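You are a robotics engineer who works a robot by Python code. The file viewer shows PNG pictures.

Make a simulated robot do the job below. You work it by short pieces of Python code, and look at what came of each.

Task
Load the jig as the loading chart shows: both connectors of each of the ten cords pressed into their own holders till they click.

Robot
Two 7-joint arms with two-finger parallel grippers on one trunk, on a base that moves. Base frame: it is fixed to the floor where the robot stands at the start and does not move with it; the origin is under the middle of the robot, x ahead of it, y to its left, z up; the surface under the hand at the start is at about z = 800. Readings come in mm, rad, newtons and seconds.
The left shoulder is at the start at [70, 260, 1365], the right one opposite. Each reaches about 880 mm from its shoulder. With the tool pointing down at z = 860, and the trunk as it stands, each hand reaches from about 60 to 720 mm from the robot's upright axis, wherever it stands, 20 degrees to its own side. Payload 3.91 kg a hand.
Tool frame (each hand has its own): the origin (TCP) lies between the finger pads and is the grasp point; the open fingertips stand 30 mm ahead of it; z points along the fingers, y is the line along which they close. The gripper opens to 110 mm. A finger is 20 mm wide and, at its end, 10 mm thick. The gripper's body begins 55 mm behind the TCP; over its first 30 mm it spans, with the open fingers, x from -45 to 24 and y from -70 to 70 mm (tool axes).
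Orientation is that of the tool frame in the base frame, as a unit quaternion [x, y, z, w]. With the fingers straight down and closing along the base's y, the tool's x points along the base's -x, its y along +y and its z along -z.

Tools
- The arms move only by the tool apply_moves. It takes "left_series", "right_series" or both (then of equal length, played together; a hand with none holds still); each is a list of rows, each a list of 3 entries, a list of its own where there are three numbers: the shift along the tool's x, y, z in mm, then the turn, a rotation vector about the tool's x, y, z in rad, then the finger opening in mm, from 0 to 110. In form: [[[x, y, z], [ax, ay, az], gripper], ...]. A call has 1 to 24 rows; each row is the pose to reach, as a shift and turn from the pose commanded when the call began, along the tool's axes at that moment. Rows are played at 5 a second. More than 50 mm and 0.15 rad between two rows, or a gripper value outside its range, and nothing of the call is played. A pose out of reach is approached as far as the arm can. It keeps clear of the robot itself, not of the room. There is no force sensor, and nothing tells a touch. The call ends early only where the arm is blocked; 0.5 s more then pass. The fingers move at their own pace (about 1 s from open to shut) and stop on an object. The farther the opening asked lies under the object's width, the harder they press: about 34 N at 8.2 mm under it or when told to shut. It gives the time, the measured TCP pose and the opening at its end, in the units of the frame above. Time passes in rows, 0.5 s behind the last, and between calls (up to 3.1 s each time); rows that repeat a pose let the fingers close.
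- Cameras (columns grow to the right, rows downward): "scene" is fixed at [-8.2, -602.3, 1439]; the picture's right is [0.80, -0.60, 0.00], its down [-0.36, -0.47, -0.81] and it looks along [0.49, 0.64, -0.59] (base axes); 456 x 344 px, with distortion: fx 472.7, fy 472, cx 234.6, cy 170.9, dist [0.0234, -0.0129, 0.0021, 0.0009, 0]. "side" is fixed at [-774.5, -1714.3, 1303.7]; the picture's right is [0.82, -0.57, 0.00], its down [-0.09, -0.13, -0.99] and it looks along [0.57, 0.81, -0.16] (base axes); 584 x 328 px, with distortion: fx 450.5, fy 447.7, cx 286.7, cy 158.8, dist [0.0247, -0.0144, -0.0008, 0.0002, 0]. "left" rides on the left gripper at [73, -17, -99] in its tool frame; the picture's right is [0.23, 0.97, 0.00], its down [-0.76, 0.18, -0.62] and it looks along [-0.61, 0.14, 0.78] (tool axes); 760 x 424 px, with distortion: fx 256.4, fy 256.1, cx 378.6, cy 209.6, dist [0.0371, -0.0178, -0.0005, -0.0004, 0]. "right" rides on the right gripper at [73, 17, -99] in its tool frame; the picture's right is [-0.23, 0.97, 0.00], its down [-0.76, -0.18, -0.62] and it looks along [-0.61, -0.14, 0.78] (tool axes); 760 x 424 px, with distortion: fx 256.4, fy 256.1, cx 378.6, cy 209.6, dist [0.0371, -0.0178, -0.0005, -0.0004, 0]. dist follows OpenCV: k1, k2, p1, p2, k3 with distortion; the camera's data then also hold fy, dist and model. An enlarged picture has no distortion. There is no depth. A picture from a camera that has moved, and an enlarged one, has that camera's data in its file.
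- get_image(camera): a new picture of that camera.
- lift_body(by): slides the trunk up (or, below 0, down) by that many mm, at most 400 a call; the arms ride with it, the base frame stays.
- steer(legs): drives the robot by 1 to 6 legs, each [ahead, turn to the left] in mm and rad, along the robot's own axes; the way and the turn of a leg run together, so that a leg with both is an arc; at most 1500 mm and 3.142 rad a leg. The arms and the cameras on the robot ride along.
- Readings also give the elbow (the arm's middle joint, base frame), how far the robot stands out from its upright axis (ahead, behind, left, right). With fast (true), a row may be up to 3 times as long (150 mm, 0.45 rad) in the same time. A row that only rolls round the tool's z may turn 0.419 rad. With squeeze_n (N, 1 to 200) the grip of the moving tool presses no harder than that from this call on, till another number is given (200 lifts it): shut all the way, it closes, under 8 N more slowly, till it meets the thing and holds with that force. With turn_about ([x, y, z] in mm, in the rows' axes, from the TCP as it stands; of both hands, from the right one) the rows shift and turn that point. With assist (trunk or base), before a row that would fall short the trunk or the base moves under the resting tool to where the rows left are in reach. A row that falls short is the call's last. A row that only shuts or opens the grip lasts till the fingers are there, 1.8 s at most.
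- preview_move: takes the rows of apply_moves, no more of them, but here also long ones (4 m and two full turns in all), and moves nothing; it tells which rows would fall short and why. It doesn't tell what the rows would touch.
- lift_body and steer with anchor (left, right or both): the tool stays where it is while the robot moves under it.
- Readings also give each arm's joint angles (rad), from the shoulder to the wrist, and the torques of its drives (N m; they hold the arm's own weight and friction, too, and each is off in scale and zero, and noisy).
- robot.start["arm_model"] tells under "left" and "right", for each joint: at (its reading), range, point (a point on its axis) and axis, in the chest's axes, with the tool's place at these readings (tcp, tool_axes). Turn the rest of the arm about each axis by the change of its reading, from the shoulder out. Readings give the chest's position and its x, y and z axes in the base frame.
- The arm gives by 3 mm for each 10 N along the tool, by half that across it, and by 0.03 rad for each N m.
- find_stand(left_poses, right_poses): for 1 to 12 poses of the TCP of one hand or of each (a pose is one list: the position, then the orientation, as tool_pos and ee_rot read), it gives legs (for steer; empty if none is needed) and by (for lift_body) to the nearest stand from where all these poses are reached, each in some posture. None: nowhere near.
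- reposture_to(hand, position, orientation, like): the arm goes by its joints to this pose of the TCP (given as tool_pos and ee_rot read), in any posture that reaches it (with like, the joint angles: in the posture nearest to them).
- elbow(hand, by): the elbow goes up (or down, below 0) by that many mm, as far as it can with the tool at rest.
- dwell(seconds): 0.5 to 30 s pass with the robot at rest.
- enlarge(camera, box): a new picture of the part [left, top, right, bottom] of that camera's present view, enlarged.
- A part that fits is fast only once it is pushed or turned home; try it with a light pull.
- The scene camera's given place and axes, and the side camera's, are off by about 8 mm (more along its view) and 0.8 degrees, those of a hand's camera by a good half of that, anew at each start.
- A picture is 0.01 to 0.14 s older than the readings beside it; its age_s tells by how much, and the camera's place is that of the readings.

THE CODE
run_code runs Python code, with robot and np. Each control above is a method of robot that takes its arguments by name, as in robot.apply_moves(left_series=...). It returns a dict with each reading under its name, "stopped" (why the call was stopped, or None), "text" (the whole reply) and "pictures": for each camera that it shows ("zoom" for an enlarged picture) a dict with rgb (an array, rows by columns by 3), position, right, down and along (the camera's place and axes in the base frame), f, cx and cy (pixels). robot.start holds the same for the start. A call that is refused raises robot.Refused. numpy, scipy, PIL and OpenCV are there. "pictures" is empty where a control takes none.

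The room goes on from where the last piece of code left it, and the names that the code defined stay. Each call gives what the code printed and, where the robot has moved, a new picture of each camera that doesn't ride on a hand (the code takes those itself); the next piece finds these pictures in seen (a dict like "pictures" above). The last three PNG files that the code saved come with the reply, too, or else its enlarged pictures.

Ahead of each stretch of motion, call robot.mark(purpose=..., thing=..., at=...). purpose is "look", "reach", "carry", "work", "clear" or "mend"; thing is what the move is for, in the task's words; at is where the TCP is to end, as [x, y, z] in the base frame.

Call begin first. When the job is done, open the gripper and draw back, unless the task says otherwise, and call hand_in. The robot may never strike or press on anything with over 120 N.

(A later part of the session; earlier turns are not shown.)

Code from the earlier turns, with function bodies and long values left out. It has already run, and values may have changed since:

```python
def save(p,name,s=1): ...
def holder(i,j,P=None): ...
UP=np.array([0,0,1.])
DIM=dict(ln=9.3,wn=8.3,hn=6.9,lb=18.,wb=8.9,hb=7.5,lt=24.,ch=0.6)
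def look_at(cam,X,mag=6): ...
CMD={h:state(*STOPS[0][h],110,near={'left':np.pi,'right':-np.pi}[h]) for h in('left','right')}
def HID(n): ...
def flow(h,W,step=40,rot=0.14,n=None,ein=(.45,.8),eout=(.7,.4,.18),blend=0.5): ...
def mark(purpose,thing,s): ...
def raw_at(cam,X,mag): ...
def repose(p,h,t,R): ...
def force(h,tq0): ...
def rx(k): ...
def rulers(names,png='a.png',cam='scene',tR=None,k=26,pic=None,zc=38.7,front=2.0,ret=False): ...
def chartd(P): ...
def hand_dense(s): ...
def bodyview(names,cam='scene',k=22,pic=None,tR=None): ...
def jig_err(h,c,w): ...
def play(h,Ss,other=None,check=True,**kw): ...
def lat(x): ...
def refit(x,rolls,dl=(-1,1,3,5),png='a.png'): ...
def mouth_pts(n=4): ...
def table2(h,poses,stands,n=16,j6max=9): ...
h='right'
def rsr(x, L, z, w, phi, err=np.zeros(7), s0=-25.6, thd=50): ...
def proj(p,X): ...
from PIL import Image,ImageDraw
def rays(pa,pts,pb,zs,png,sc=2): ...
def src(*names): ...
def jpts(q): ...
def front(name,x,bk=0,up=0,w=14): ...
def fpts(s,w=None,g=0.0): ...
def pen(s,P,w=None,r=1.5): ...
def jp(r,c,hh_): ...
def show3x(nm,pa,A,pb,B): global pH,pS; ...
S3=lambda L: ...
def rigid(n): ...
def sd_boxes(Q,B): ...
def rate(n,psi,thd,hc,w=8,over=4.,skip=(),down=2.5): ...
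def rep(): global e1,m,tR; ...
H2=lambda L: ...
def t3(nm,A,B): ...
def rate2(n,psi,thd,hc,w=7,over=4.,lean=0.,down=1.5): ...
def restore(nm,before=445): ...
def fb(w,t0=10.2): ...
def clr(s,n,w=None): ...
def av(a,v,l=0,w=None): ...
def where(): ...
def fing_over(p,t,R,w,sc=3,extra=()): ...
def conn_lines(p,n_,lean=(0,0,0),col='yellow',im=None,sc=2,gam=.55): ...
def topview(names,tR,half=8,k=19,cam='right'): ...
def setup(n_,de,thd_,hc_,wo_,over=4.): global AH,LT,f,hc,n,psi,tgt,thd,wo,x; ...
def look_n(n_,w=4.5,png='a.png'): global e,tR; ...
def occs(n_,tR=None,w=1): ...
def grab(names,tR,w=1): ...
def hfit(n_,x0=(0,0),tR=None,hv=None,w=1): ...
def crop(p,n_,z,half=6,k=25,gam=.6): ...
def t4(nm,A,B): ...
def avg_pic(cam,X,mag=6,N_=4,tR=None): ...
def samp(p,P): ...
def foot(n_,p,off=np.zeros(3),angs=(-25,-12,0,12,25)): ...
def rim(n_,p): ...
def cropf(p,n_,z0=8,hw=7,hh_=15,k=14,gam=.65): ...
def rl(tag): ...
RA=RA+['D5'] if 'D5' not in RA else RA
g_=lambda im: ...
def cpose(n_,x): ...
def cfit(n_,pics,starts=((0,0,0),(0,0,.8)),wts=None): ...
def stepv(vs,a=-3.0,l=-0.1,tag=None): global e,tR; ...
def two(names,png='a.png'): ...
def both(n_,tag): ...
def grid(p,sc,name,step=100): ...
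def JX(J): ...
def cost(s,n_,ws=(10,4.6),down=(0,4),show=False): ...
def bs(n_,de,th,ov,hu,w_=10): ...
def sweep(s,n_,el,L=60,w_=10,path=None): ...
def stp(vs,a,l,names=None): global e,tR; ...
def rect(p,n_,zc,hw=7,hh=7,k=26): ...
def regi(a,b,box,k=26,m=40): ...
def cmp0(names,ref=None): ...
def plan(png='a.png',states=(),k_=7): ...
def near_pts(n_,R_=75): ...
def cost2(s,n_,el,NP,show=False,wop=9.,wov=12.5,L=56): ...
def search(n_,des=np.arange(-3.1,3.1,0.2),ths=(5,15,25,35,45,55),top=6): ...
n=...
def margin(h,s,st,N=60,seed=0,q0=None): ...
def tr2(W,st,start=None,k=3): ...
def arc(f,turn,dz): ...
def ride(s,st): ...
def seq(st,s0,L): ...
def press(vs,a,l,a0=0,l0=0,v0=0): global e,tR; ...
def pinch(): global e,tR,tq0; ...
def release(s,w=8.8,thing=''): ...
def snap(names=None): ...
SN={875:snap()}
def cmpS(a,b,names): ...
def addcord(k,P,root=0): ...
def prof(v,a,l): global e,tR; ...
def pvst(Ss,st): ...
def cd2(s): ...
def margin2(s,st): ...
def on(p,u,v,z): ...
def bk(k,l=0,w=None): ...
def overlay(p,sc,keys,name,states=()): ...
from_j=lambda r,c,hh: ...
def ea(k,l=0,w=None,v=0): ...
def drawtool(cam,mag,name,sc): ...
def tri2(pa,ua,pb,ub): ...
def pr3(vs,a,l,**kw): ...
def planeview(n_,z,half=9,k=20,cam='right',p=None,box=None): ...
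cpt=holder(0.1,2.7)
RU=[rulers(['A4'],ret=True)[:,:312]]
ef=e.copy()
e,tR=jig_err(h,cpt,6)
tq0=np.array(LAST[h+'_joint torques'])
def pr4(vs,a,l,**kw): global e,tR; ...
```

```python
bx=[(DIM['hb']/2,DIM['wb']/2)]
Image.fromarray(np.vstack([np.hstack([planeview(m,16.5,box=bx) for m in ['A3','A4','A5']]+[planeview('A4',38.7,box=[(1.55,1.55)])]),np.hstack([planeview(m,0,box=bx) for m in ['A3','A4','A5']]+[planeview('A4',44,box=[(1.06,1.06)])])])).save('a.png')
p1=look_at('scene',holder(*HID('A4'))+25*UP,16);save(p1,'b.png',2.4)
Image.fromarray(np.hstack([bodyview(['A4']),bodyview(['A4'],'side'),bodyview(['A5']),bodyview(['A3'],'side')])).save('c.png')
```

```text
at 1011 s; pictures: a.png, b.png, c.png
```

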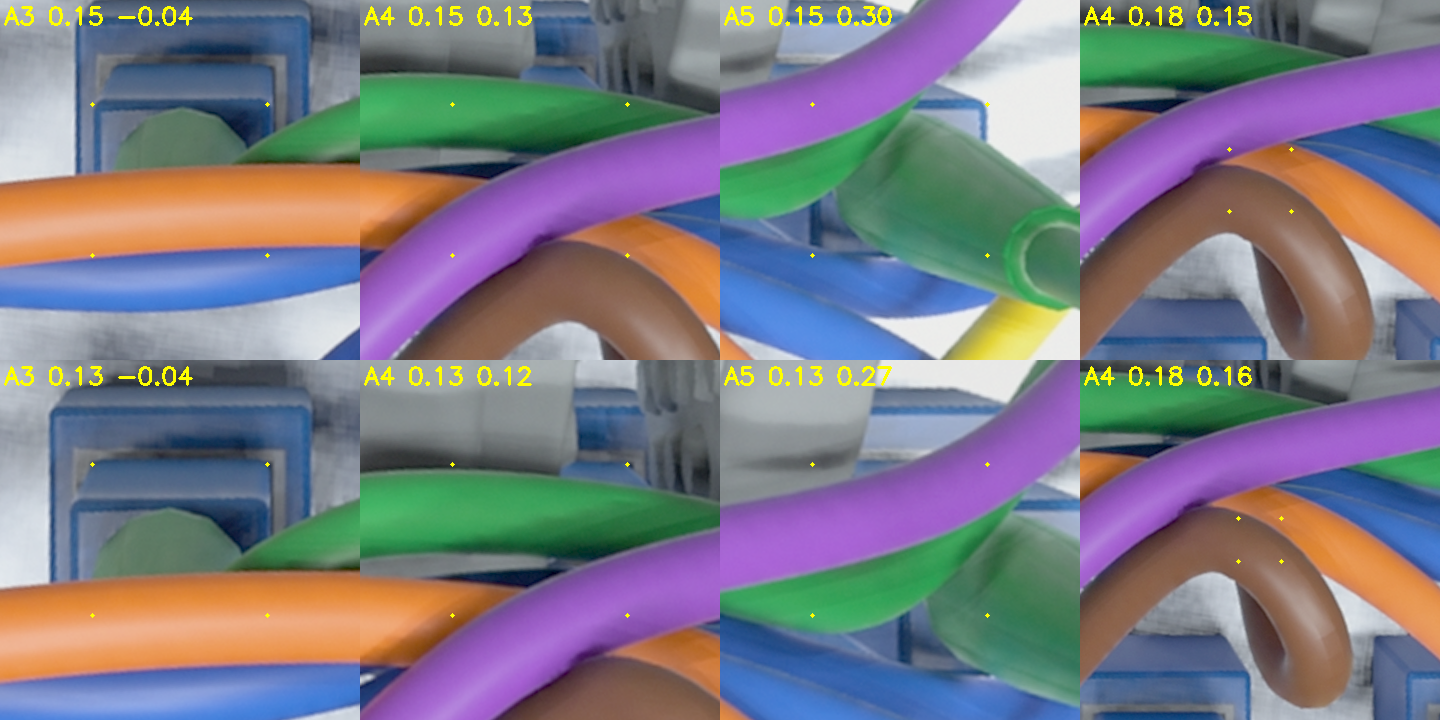

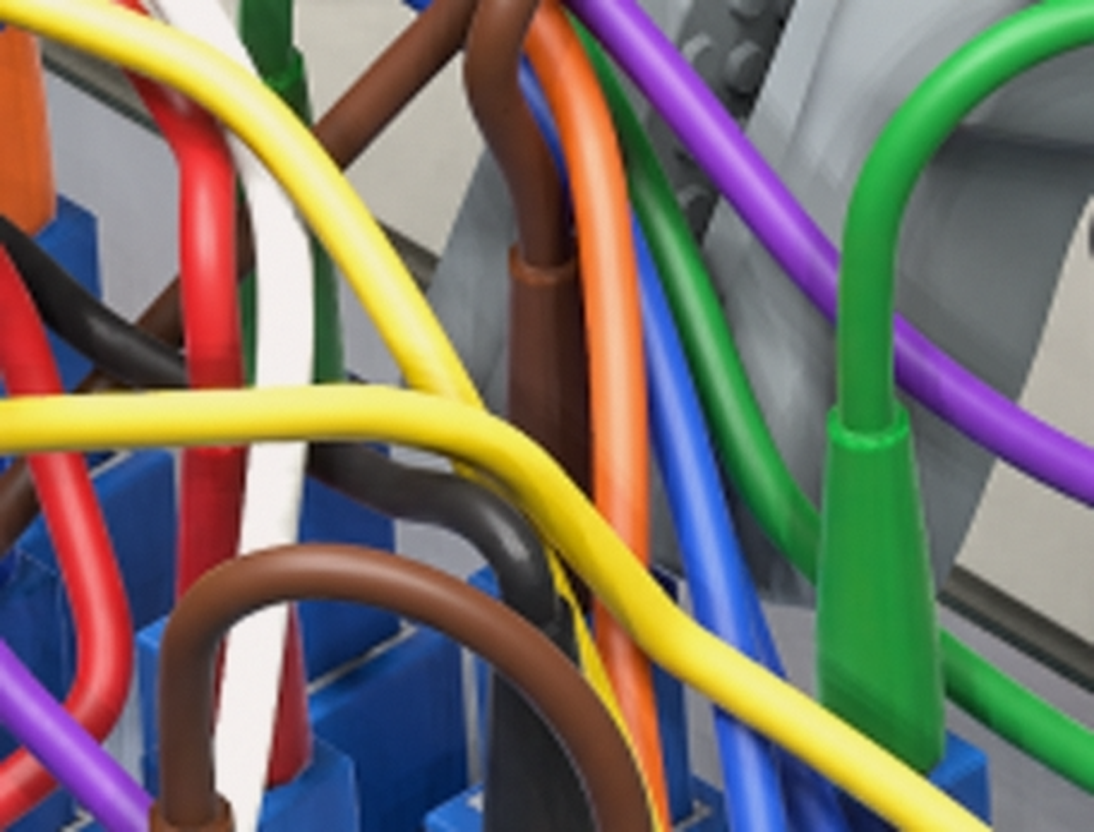

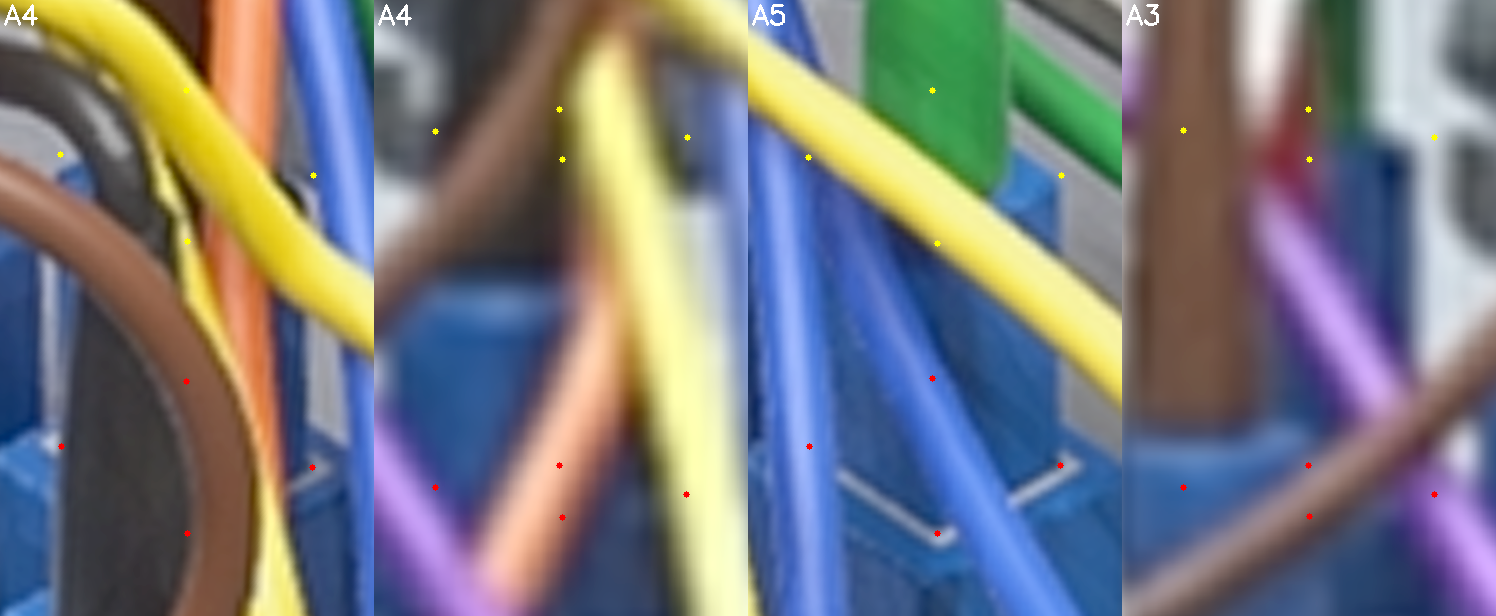

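```python
B4v=[bodyview(['A4'])]
d=pr4([-13.5,-14.5,-15.5],3.0,-0.7,a0=4.2,l0=-0.4,v0=-12.5)
B4v.append(bodyview(['A4']));Image.fromarray(np.hstack(B4v)).save('c.png')
```

```text
t=1012.0 right tip [423.68  45.1  874.42] err [-2.77  0.86 12.59] [-0.0044, 0.0197, -0.0026] w 5.2 q [ 0.94  1.06 -2.05  0.84 -1.1   0.69  2.01] chest 1428.0
jig fit [26] 0.16 err [-1.54 -0.3  11.96] [-0.0047, 0.0194, -0.0013]
tool at a 1.39 v -3.58 left 0.44
cmd -15.5 tool -3.58 lag 11.92 F [  0.    0.9 -27.3]
at 1012 s; pictures: scene, side, b.png, a.png, c.png
```

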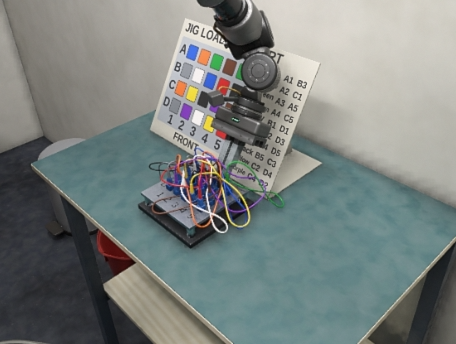

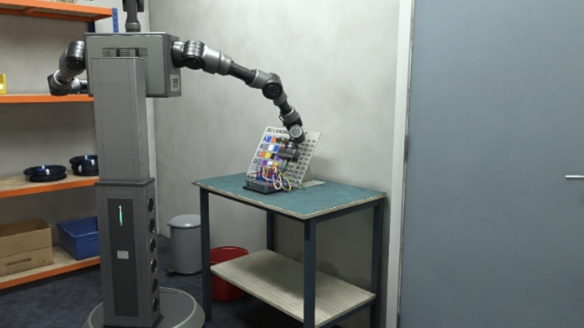

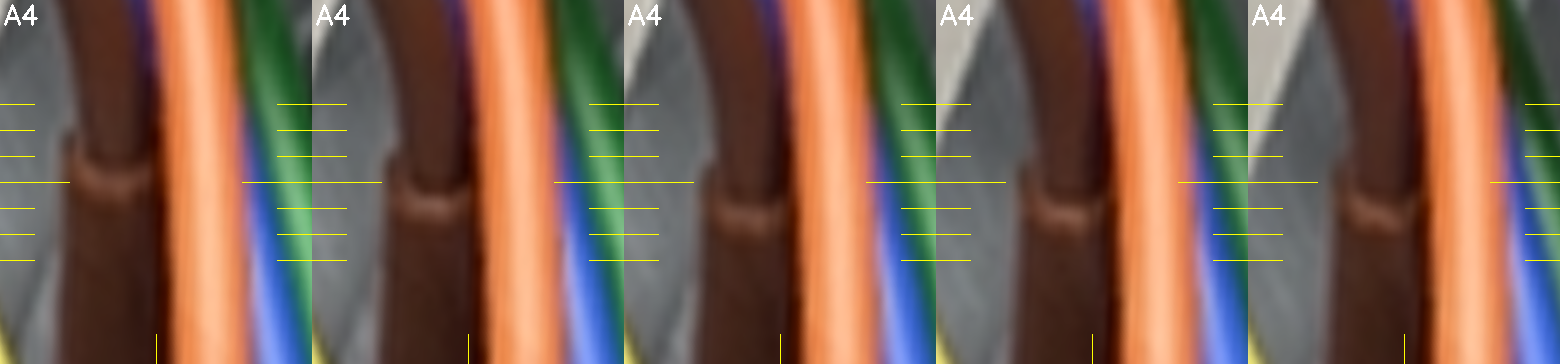

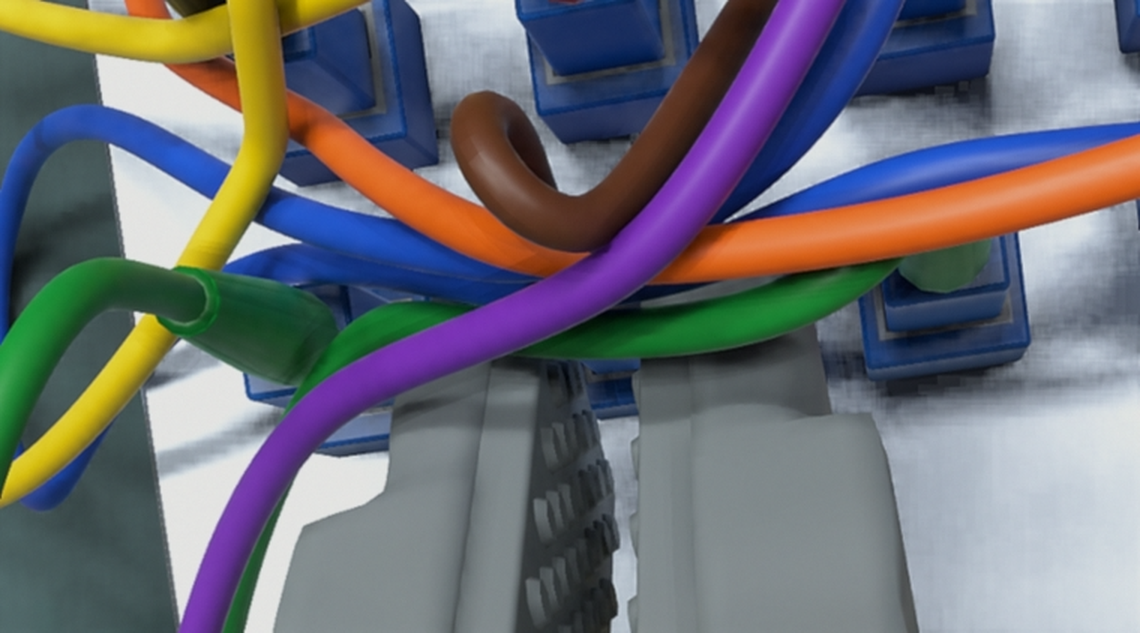

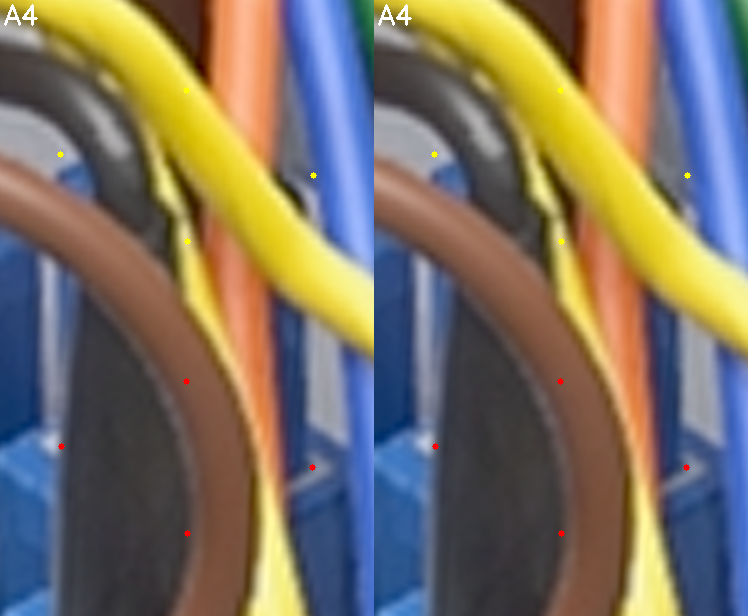

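```python
d=pr4([-12,-8,-4.6],1.7,-0.3,a0=3.0,l0=-0.7,v0=-15.5)
s=CMD[h].copy();mark('clear','A4 connector of the brown cord',av(24,30,-27))
release(s,9.5)
e,tR=jig_err(h,cpt,9);d=where()
RU.append(rulers([n],ret=True)[:,:312]);Image.fromarray(np.hstack([RU[0]]+RU[-3:])).save('b.png')
B4v.append(bodyview(['A4']));Image.fromarray(np.hstack(B4v)).save('c.png')
save(repose(raw_at('right',holder(-0.1,3)+[0,0,30],5),'right',*tR),'a.png',1.5)
```

```text
t=1012.9 right tip [425.07  42.58 873.03] err [-0.17 -1.02  0.3 ] [0.001, 0.0074, -0.0059] w 5.2 q [ 0.94  1.1  -2.01  0.9  -1.1   0.64  2.03] chest 1428.6
jig fit [26] 0.2 err [-0.37  0.38  1.06] [0.0005, 0.007, -0.0051]
tool at a 1.37 v -3.58 left 0.40
cmd -4.6 tool -3.58 lag 1.02 F [ 1.6 -0.2 -2.3]
t=1014.2 right tip [424.42  46.17 872.83] err [-0.82  2.57  0.11] [0.0012, 0.0061, -0.011] w 6.3 q [ 0.94  1.1  -2.01  0.9  -1.09  0.64  2.03] chest 1429.0
t=1015.5 right tip [424.56  44.88 872.51] err [-0.68  1.28 -0.21] [0.0017, 0.0098, -0.0085] w 9.7 q [ 0.94  1.09 -2.01  0.89 -1.1   0.65  2.03] chest 1429.0
jig fit [26] 0.17 err [-0.41  0.53 -0.1 ] [0.0012, 0.0091, -0.0078]
tool at a 1.36 v -4.74 left 0.24
at 1015 s; pictures: scene, side, b.png, c.png, a.png
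```

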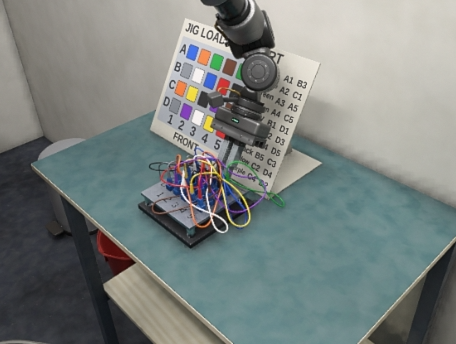

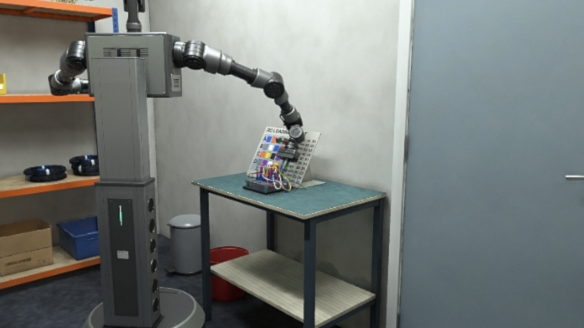

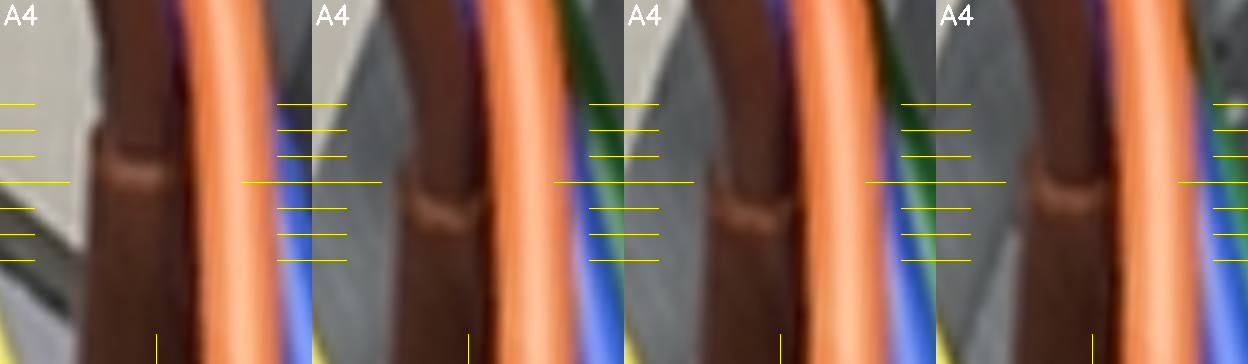

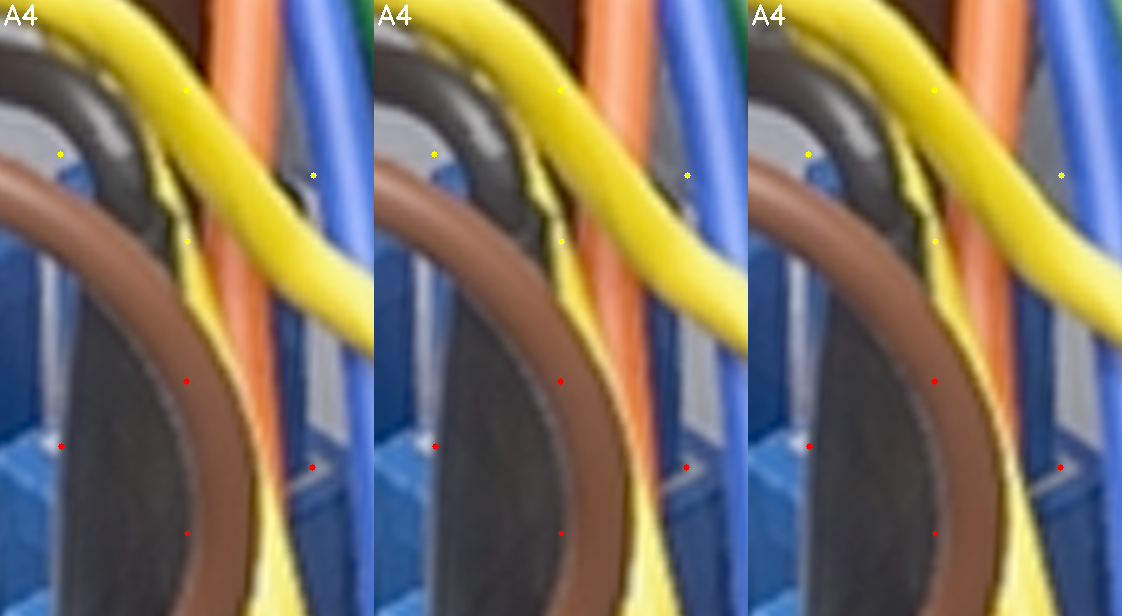

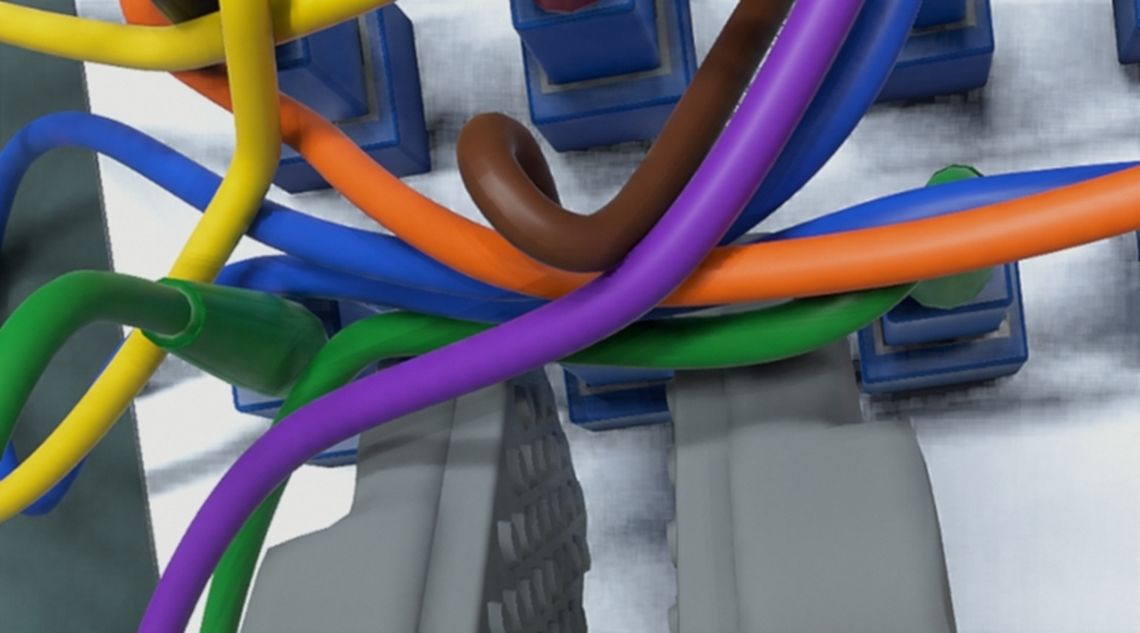

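```python
w3=av(23,18,-27,9.5);w3[3]+=0.12
w4=av(24,40,-30,9.5);w4[3]+=0.2
W=[av(9,-3,0,9.5)-ef,av(17,0,-3,9.5)-ef,av(21,5,-21,9.5)-ef,w3-ef,w4-ef]
Ss=flow(h,W,step=11)
print([round(chartd(hand_dense(s))) for s in Ss])
play(h,Ss,squeeze_n=200)
e,tR=jig_err(h,cpt,9);d=where()
pH=repose(raw_at('right',holder(0.3,2.3)+[0,0,30],3.2),'right',*tR);save(pH,'a.png',2)
Image.fromarray(rulers(RA,ret=True)).save('b.png')
pS=look_at('scene',holder(1.2,2.3)+[0,0,25],4);save(pS,'c.png',3)
```

```text
[34, 29, 27, 28, 30, 33, 35, 37, 38]
t=1017.6 right tip [440.79  78.04 916.83] err [-0.69  1.04 -0.49] [-0.004, 0.0054, -0.0105] w 9.7 q [ 1.15  1.09 -2.1   1.03 -1.22  0.52  1.94] chest 1431.0
jig fit [34] 0.27 err [-0.05  0.52  0.68] [-0.0035, 0.0054, -0.0095]
tool at a 24.01 v 40.64 left -29.38
at 1018 s; pictures: scene, side, a.png, b.png, c.png
```

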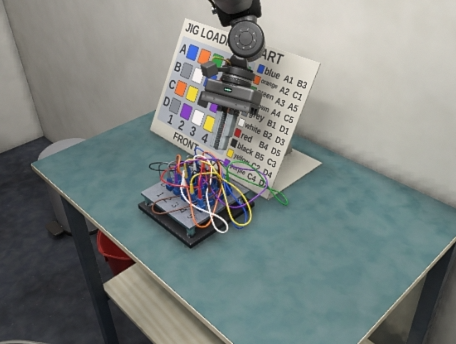

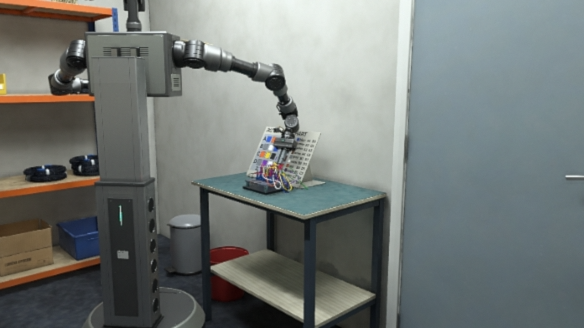

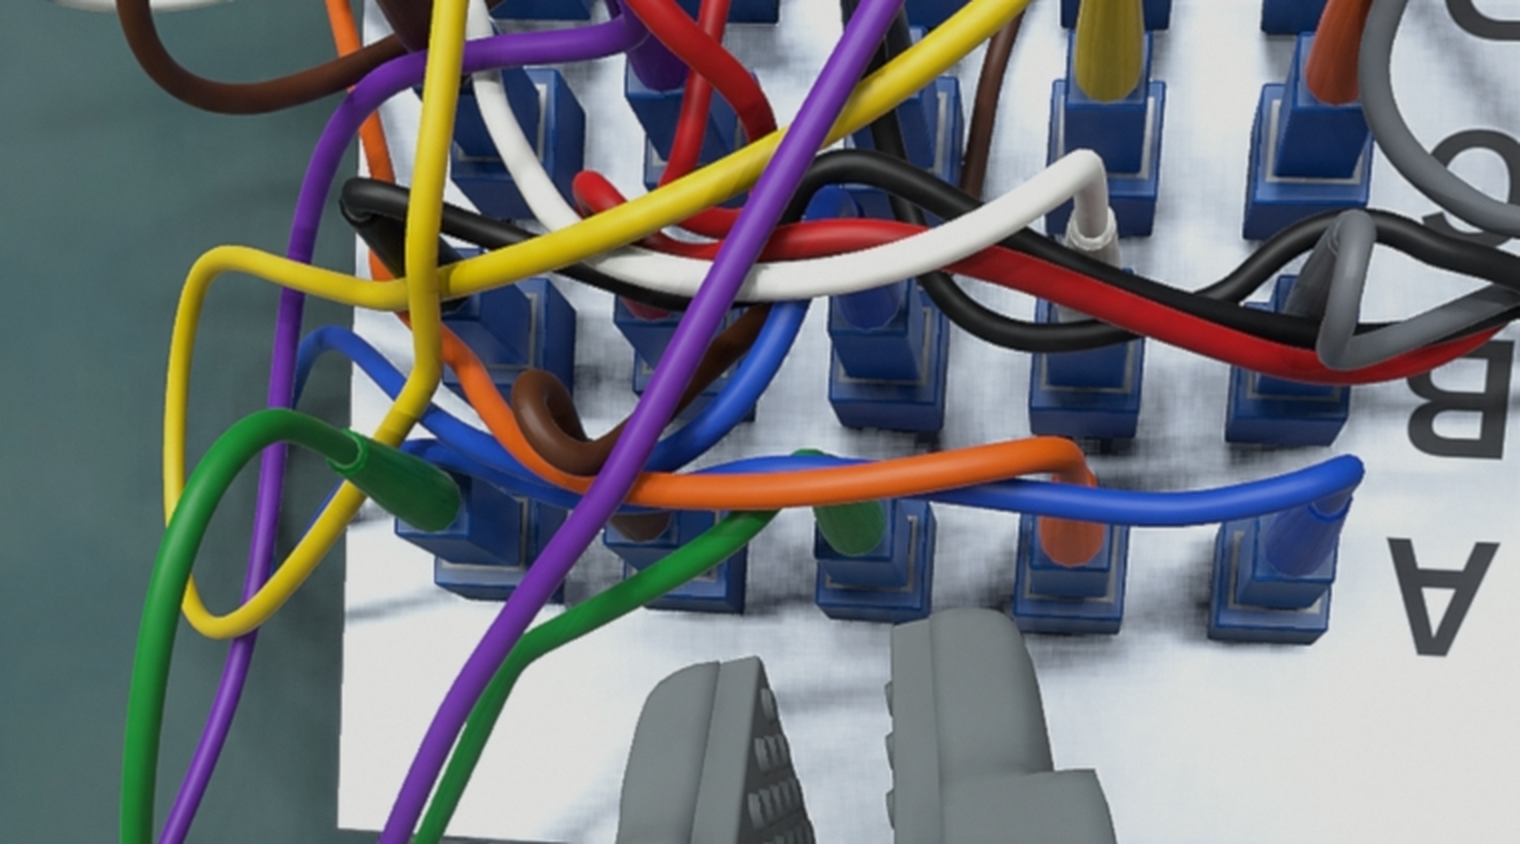

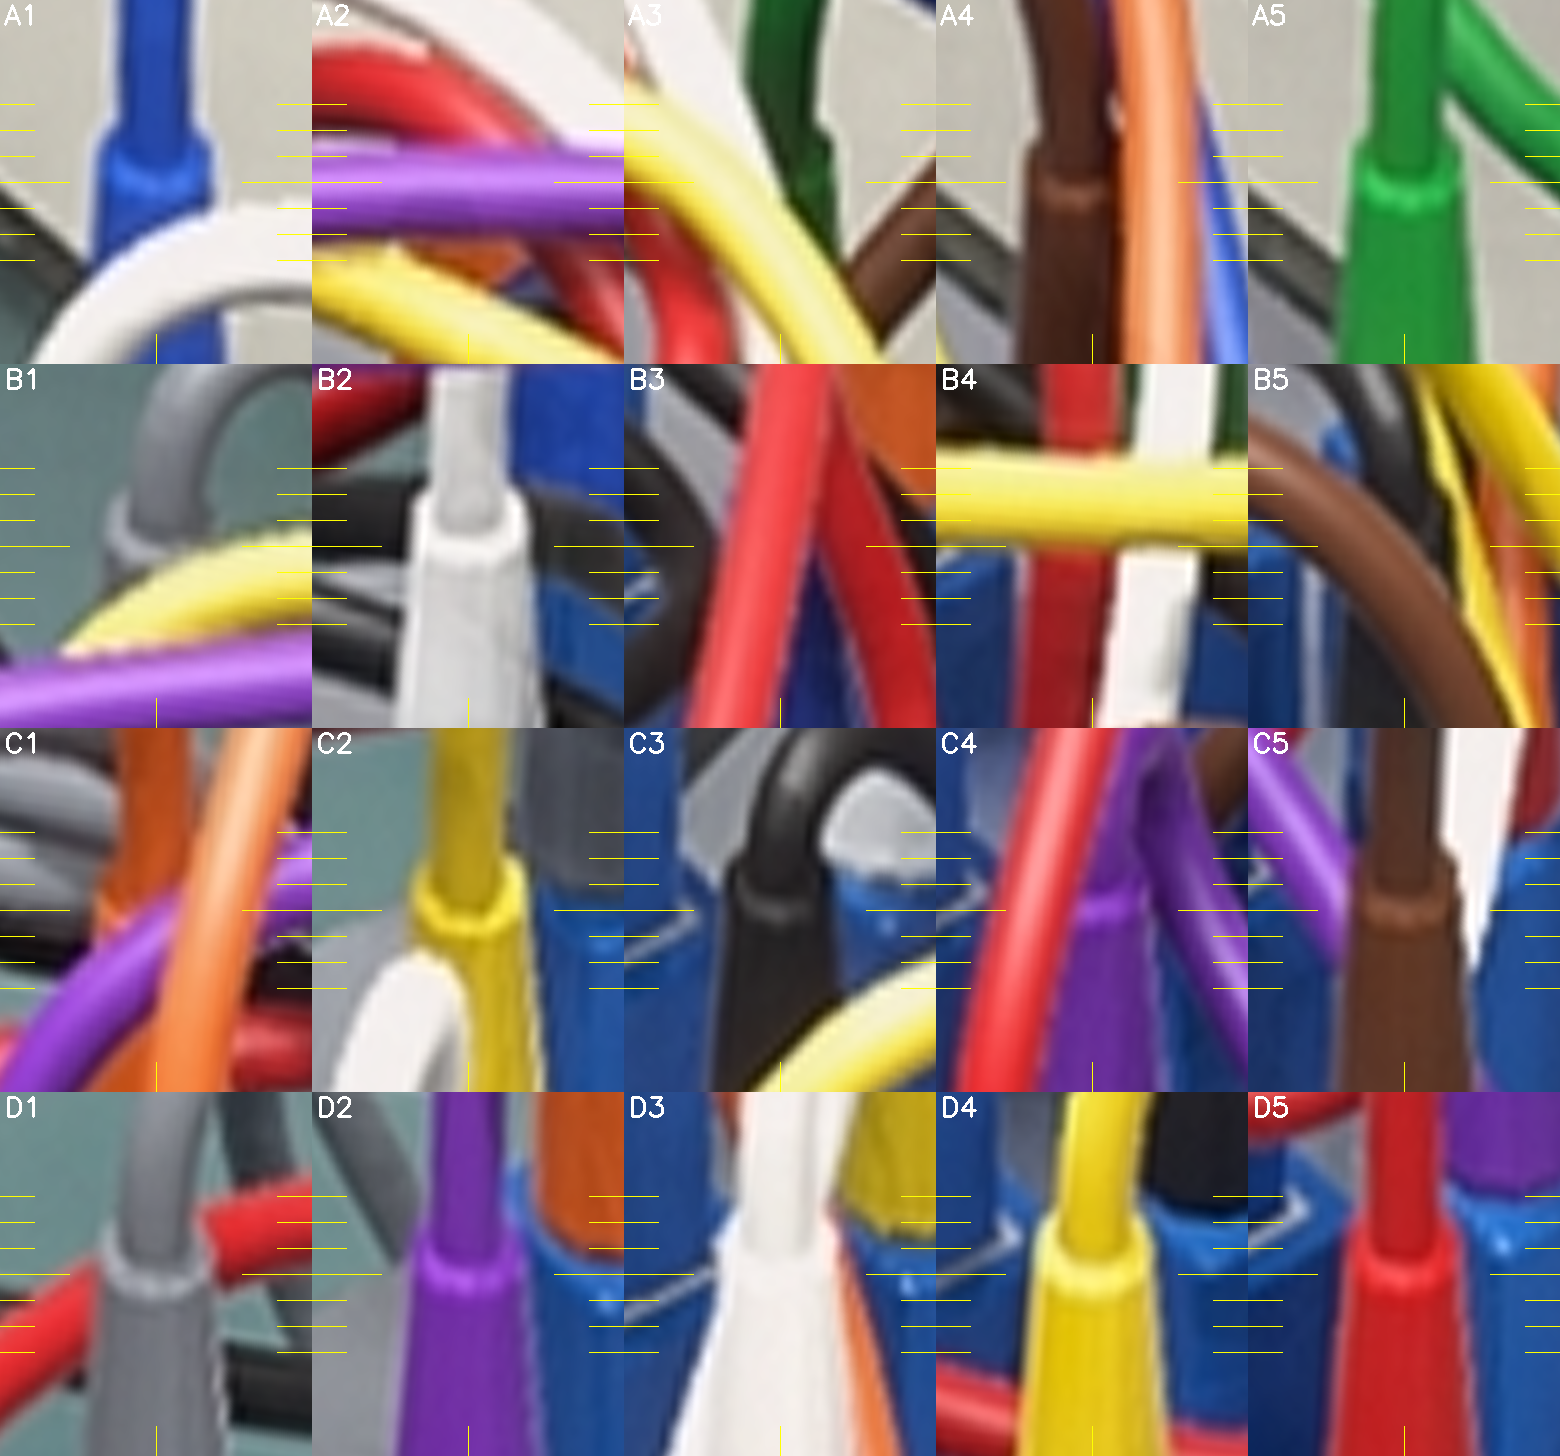

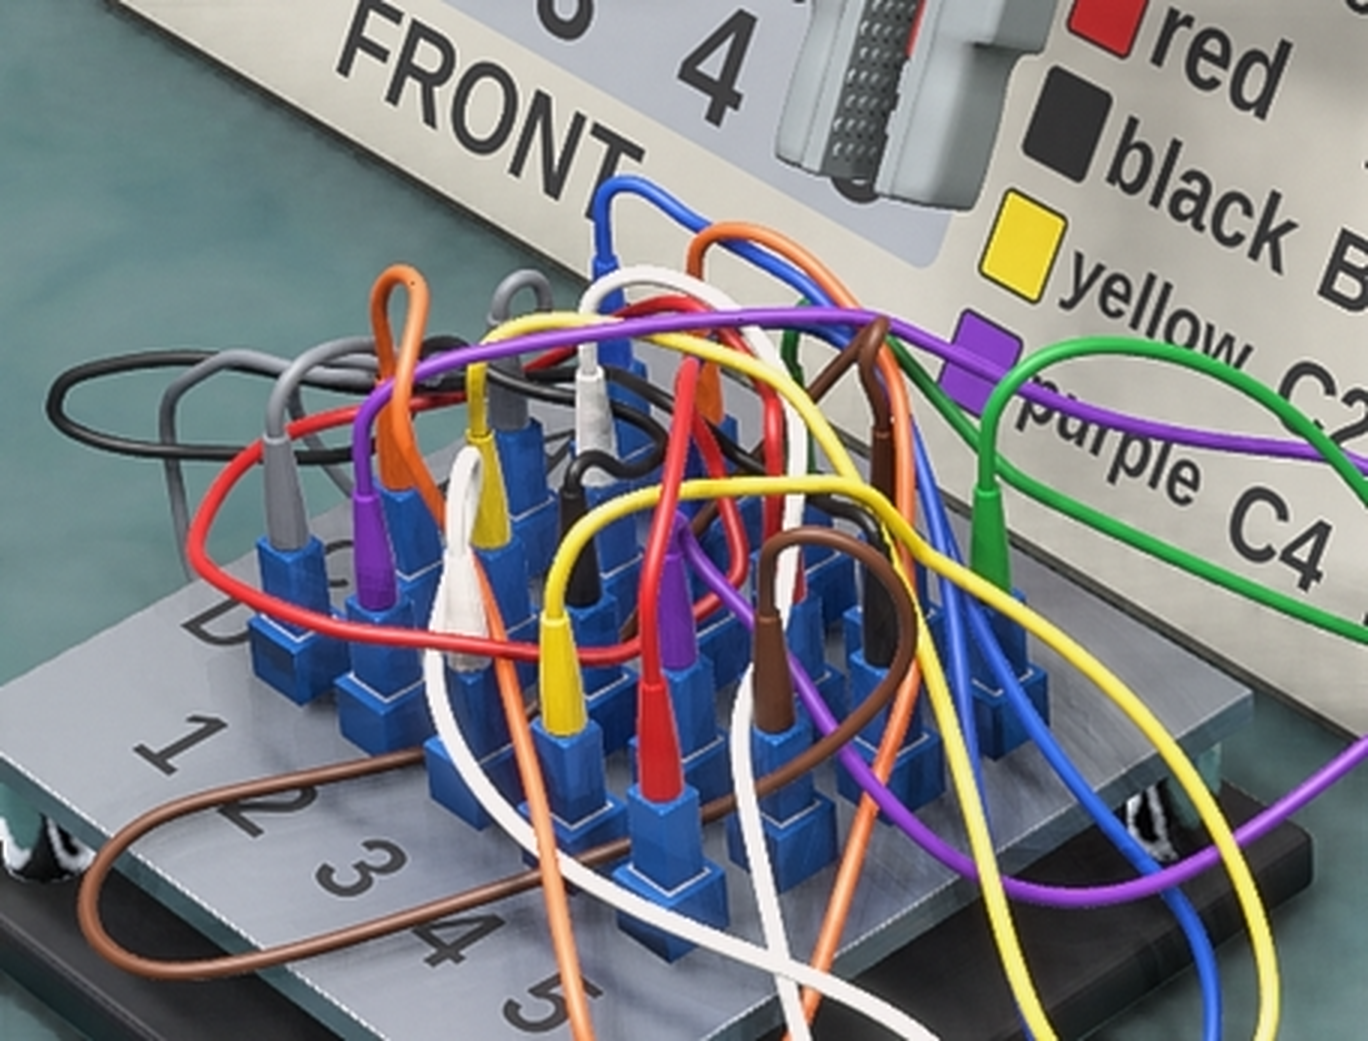

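```python
def bv(names,cam='scene',k=17):
    return bodyview(names,cam,k=k)
rows=[bv([r+str(c) for c in range(1,6)]) for r in 'ABCD']
Image.fromarray(np.vstack(rows[:2])).save('a.png');Image.fromarray(np.vstack(rows[2:])).save('b.png')
S1=snap();print(list(SN.keys()));cmpS(SN[875],S1,RA)
```

```text
[875, 884]
A1 [(0.0, -0.12, 0.93), (0.08, -0.08, 0.74)]
A2 [(-0.77, -0.88, 0.59), (0.54, -1.15, 0.18)]
A3 [(0.96, 0.62, 0.33), (0.27, -1.15, 0.29)]
A4 [(-1.15, 1.12, 0.17), (-0.08, -1.15, 0.12)]
A5 [(0.15, -0.5, 0.69), (-0.62, -0.35, 0.3)]
B1 [(0.73, -1.15, 0.62), (-0.04, -0.77, 0.89)]
B2 [(0.04, -0.04, 0.88), (-0.04, 0.0, 0.44)]
B3 [(1.15, -1.15, 0.32), (-0.12, 0.04, 0.48)]
B4 [(0.19, -1.15, 0.33), (0.04, -0.27, 0.82)]
B5 [(0.81, -0.62, 0.22), (-0.35, -0.5, 0.63)]
C1 [(0.23, -1.15, 0.14), (0.0, -0.69, 0.68)]
C2 [(0.04, -1.15, 0.9), (0.12, -0.88, 0.71)]
C3 [(0.04, 0.0, 0.7), (-0.04, 0.0, 0.92)]
C4 [(0.23, -0.08, 0.86), (-0.04, 0.0, 0.91)]
C5 [(0.04, -0.23, 0.74), (0.0, -0.08, 0.93)]
D1 [(-0.04, -0.54, 0.83), (0.0, -0.54, 0.96)]
D2 [(0.08, -0.08, 0.85), (0.08, 0.0, 0.92)]
D3 [(0.04, 0.04, 0.94), (0.08, 0.12, 0.55)]
D4 [(-0.08, 0.15, 0.93), (-0.04, 0.15, 0.96)]
D5 [(-0.08, 0.15, 0.94), (-0.08, 0.15, 0.97)]
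at 1018 s; pictures: a.png, b.png
```

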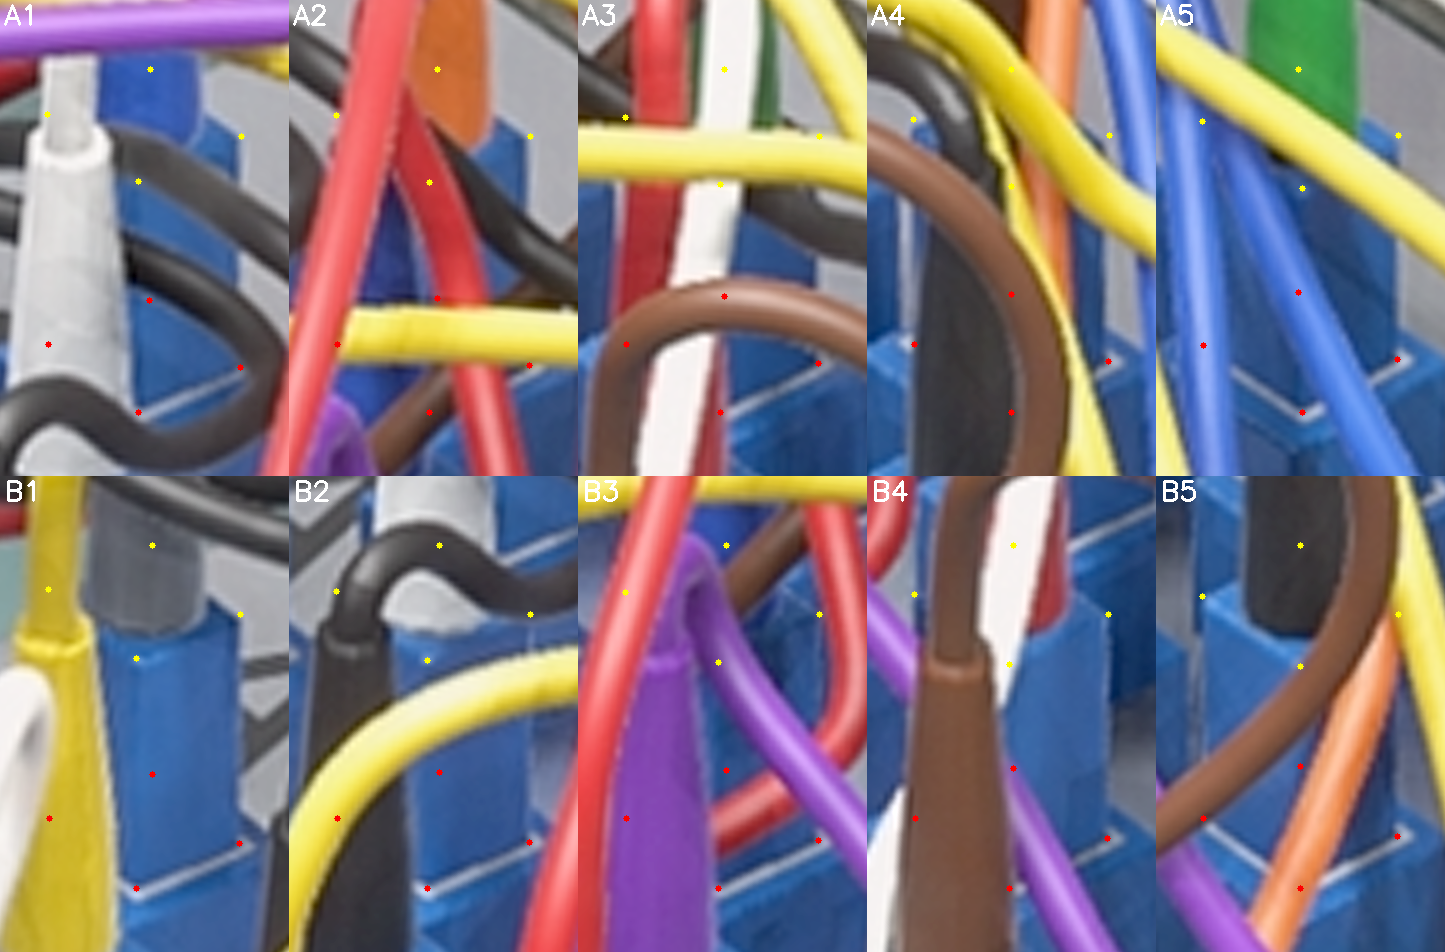

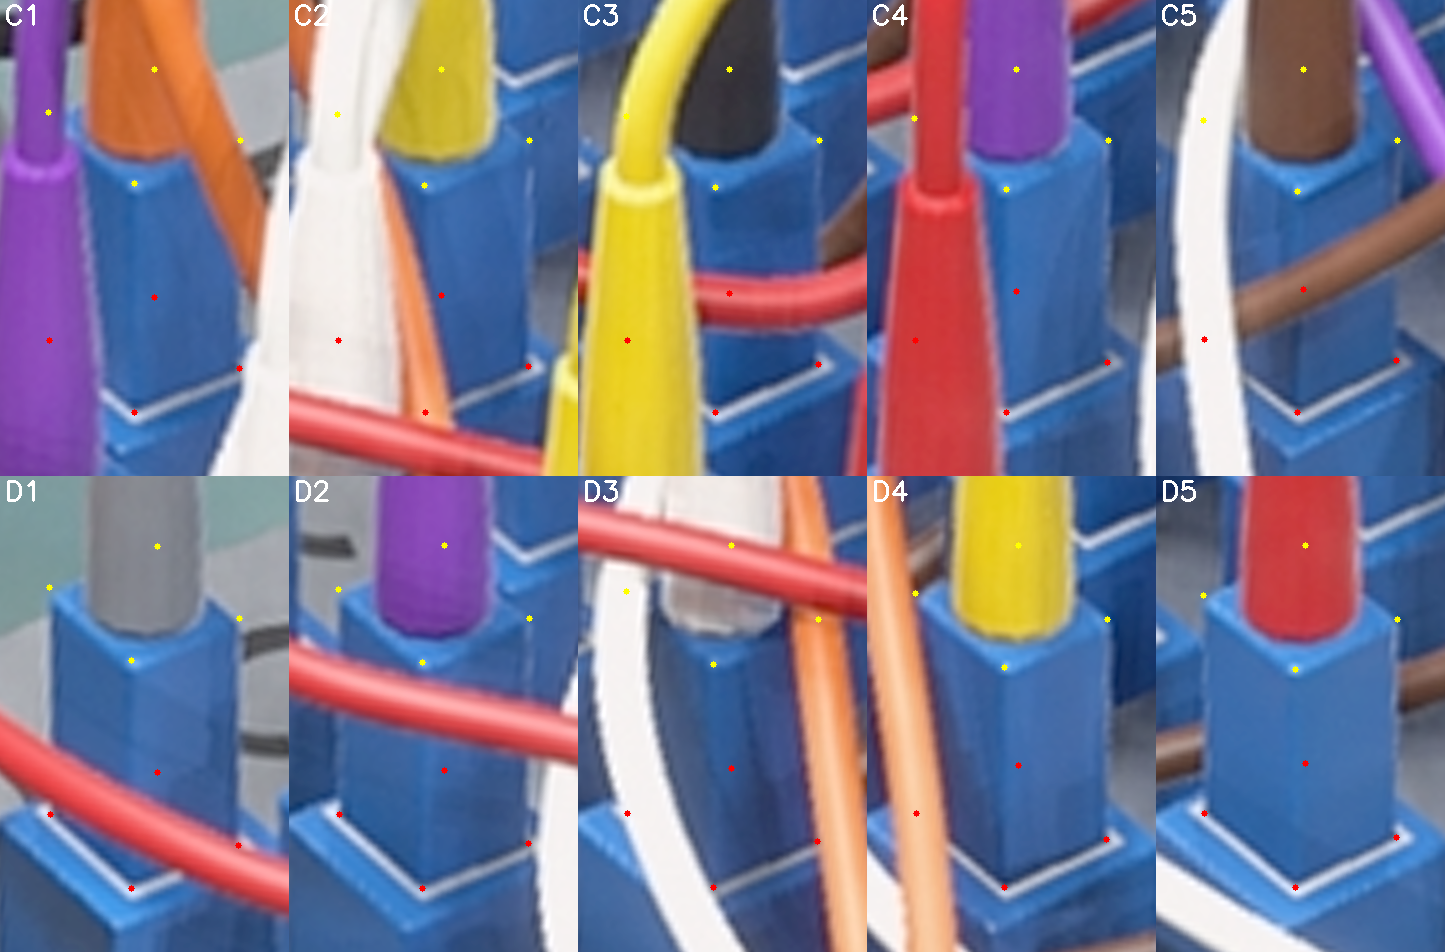

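```python
Image.fromarray(np.vstack([bv(['A2','B2','B3','B4','B5'],'side'),bv(['C3','C4','C5','D3','D4'],'side')])).save('a.png')
Image.fromarray(rulers(['A1','A2','B2','B3','B4','C3','C4','C5','D3','D4'],cam='side',ret=True)).save('b.png')
Image.fromarray(np.vstack([np.hstack([planeview(m,16.5,box=bx) for m in ['B2','B3','B4','B5']]),np.hstack([planeview(m,16.5,box=bx) for m in ['A1','A2','A3','A4']])])).save('c.png')
for m in RA:
    try: print(m,np.round(foot(m,S1[m]),2))
    except Exception as ex: print(m,ex)
```

```text
A1 [-0.21 -0.97  0.86  0.96  0.46]
A2 [-0.43 -0.7   0.55  0.2   0.76]
A3 [-0.43 -0.35 -0.37 -0.39 -0.36]
A4 [0.76 0.29 0.24 0.5  0.06]
A5 [ 0.31  0.59  0.22 -0.32 -0.46]
B1 [ 0.19  0.11 -0.06 -0.23 -0.35]
B2 [0.16 0.6  0.48 0.27 0.27]
B3 [ 0.07 -0.83  0.57  0.05 -0.55]
B4 [-0.18 -0.88 -0.51  0.2   0.46]
B5 [0.22 0.22 0.18 0.37 0.36]
C1 [ 0.04  0.07  0.02 -0.01  0.02]
C2 [0.15 0.23 0.16 0.14 0.16]
C3 [0.34 0.32 0.23 0.37 0.47]
C4 [0.43 0.24 0.08 0.06 0.22]
C5 [0.39 0.37 0.12 0.26 0.43]
D1 [-0.02 -0.16 -0.14 -0.16  0.01]
D2 [ 0.15  0.05 -0.02 -0.08  0.1 ]
D3 [0.27 0.8  0.64 0.64 0.51]
D4 [0.32 0.4  0.35 0.34 0.36]
D5 [0.14 0.15 0.11 0.08 0.14]
at 1018 s; pictures: a.png, b.png, c.png
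```

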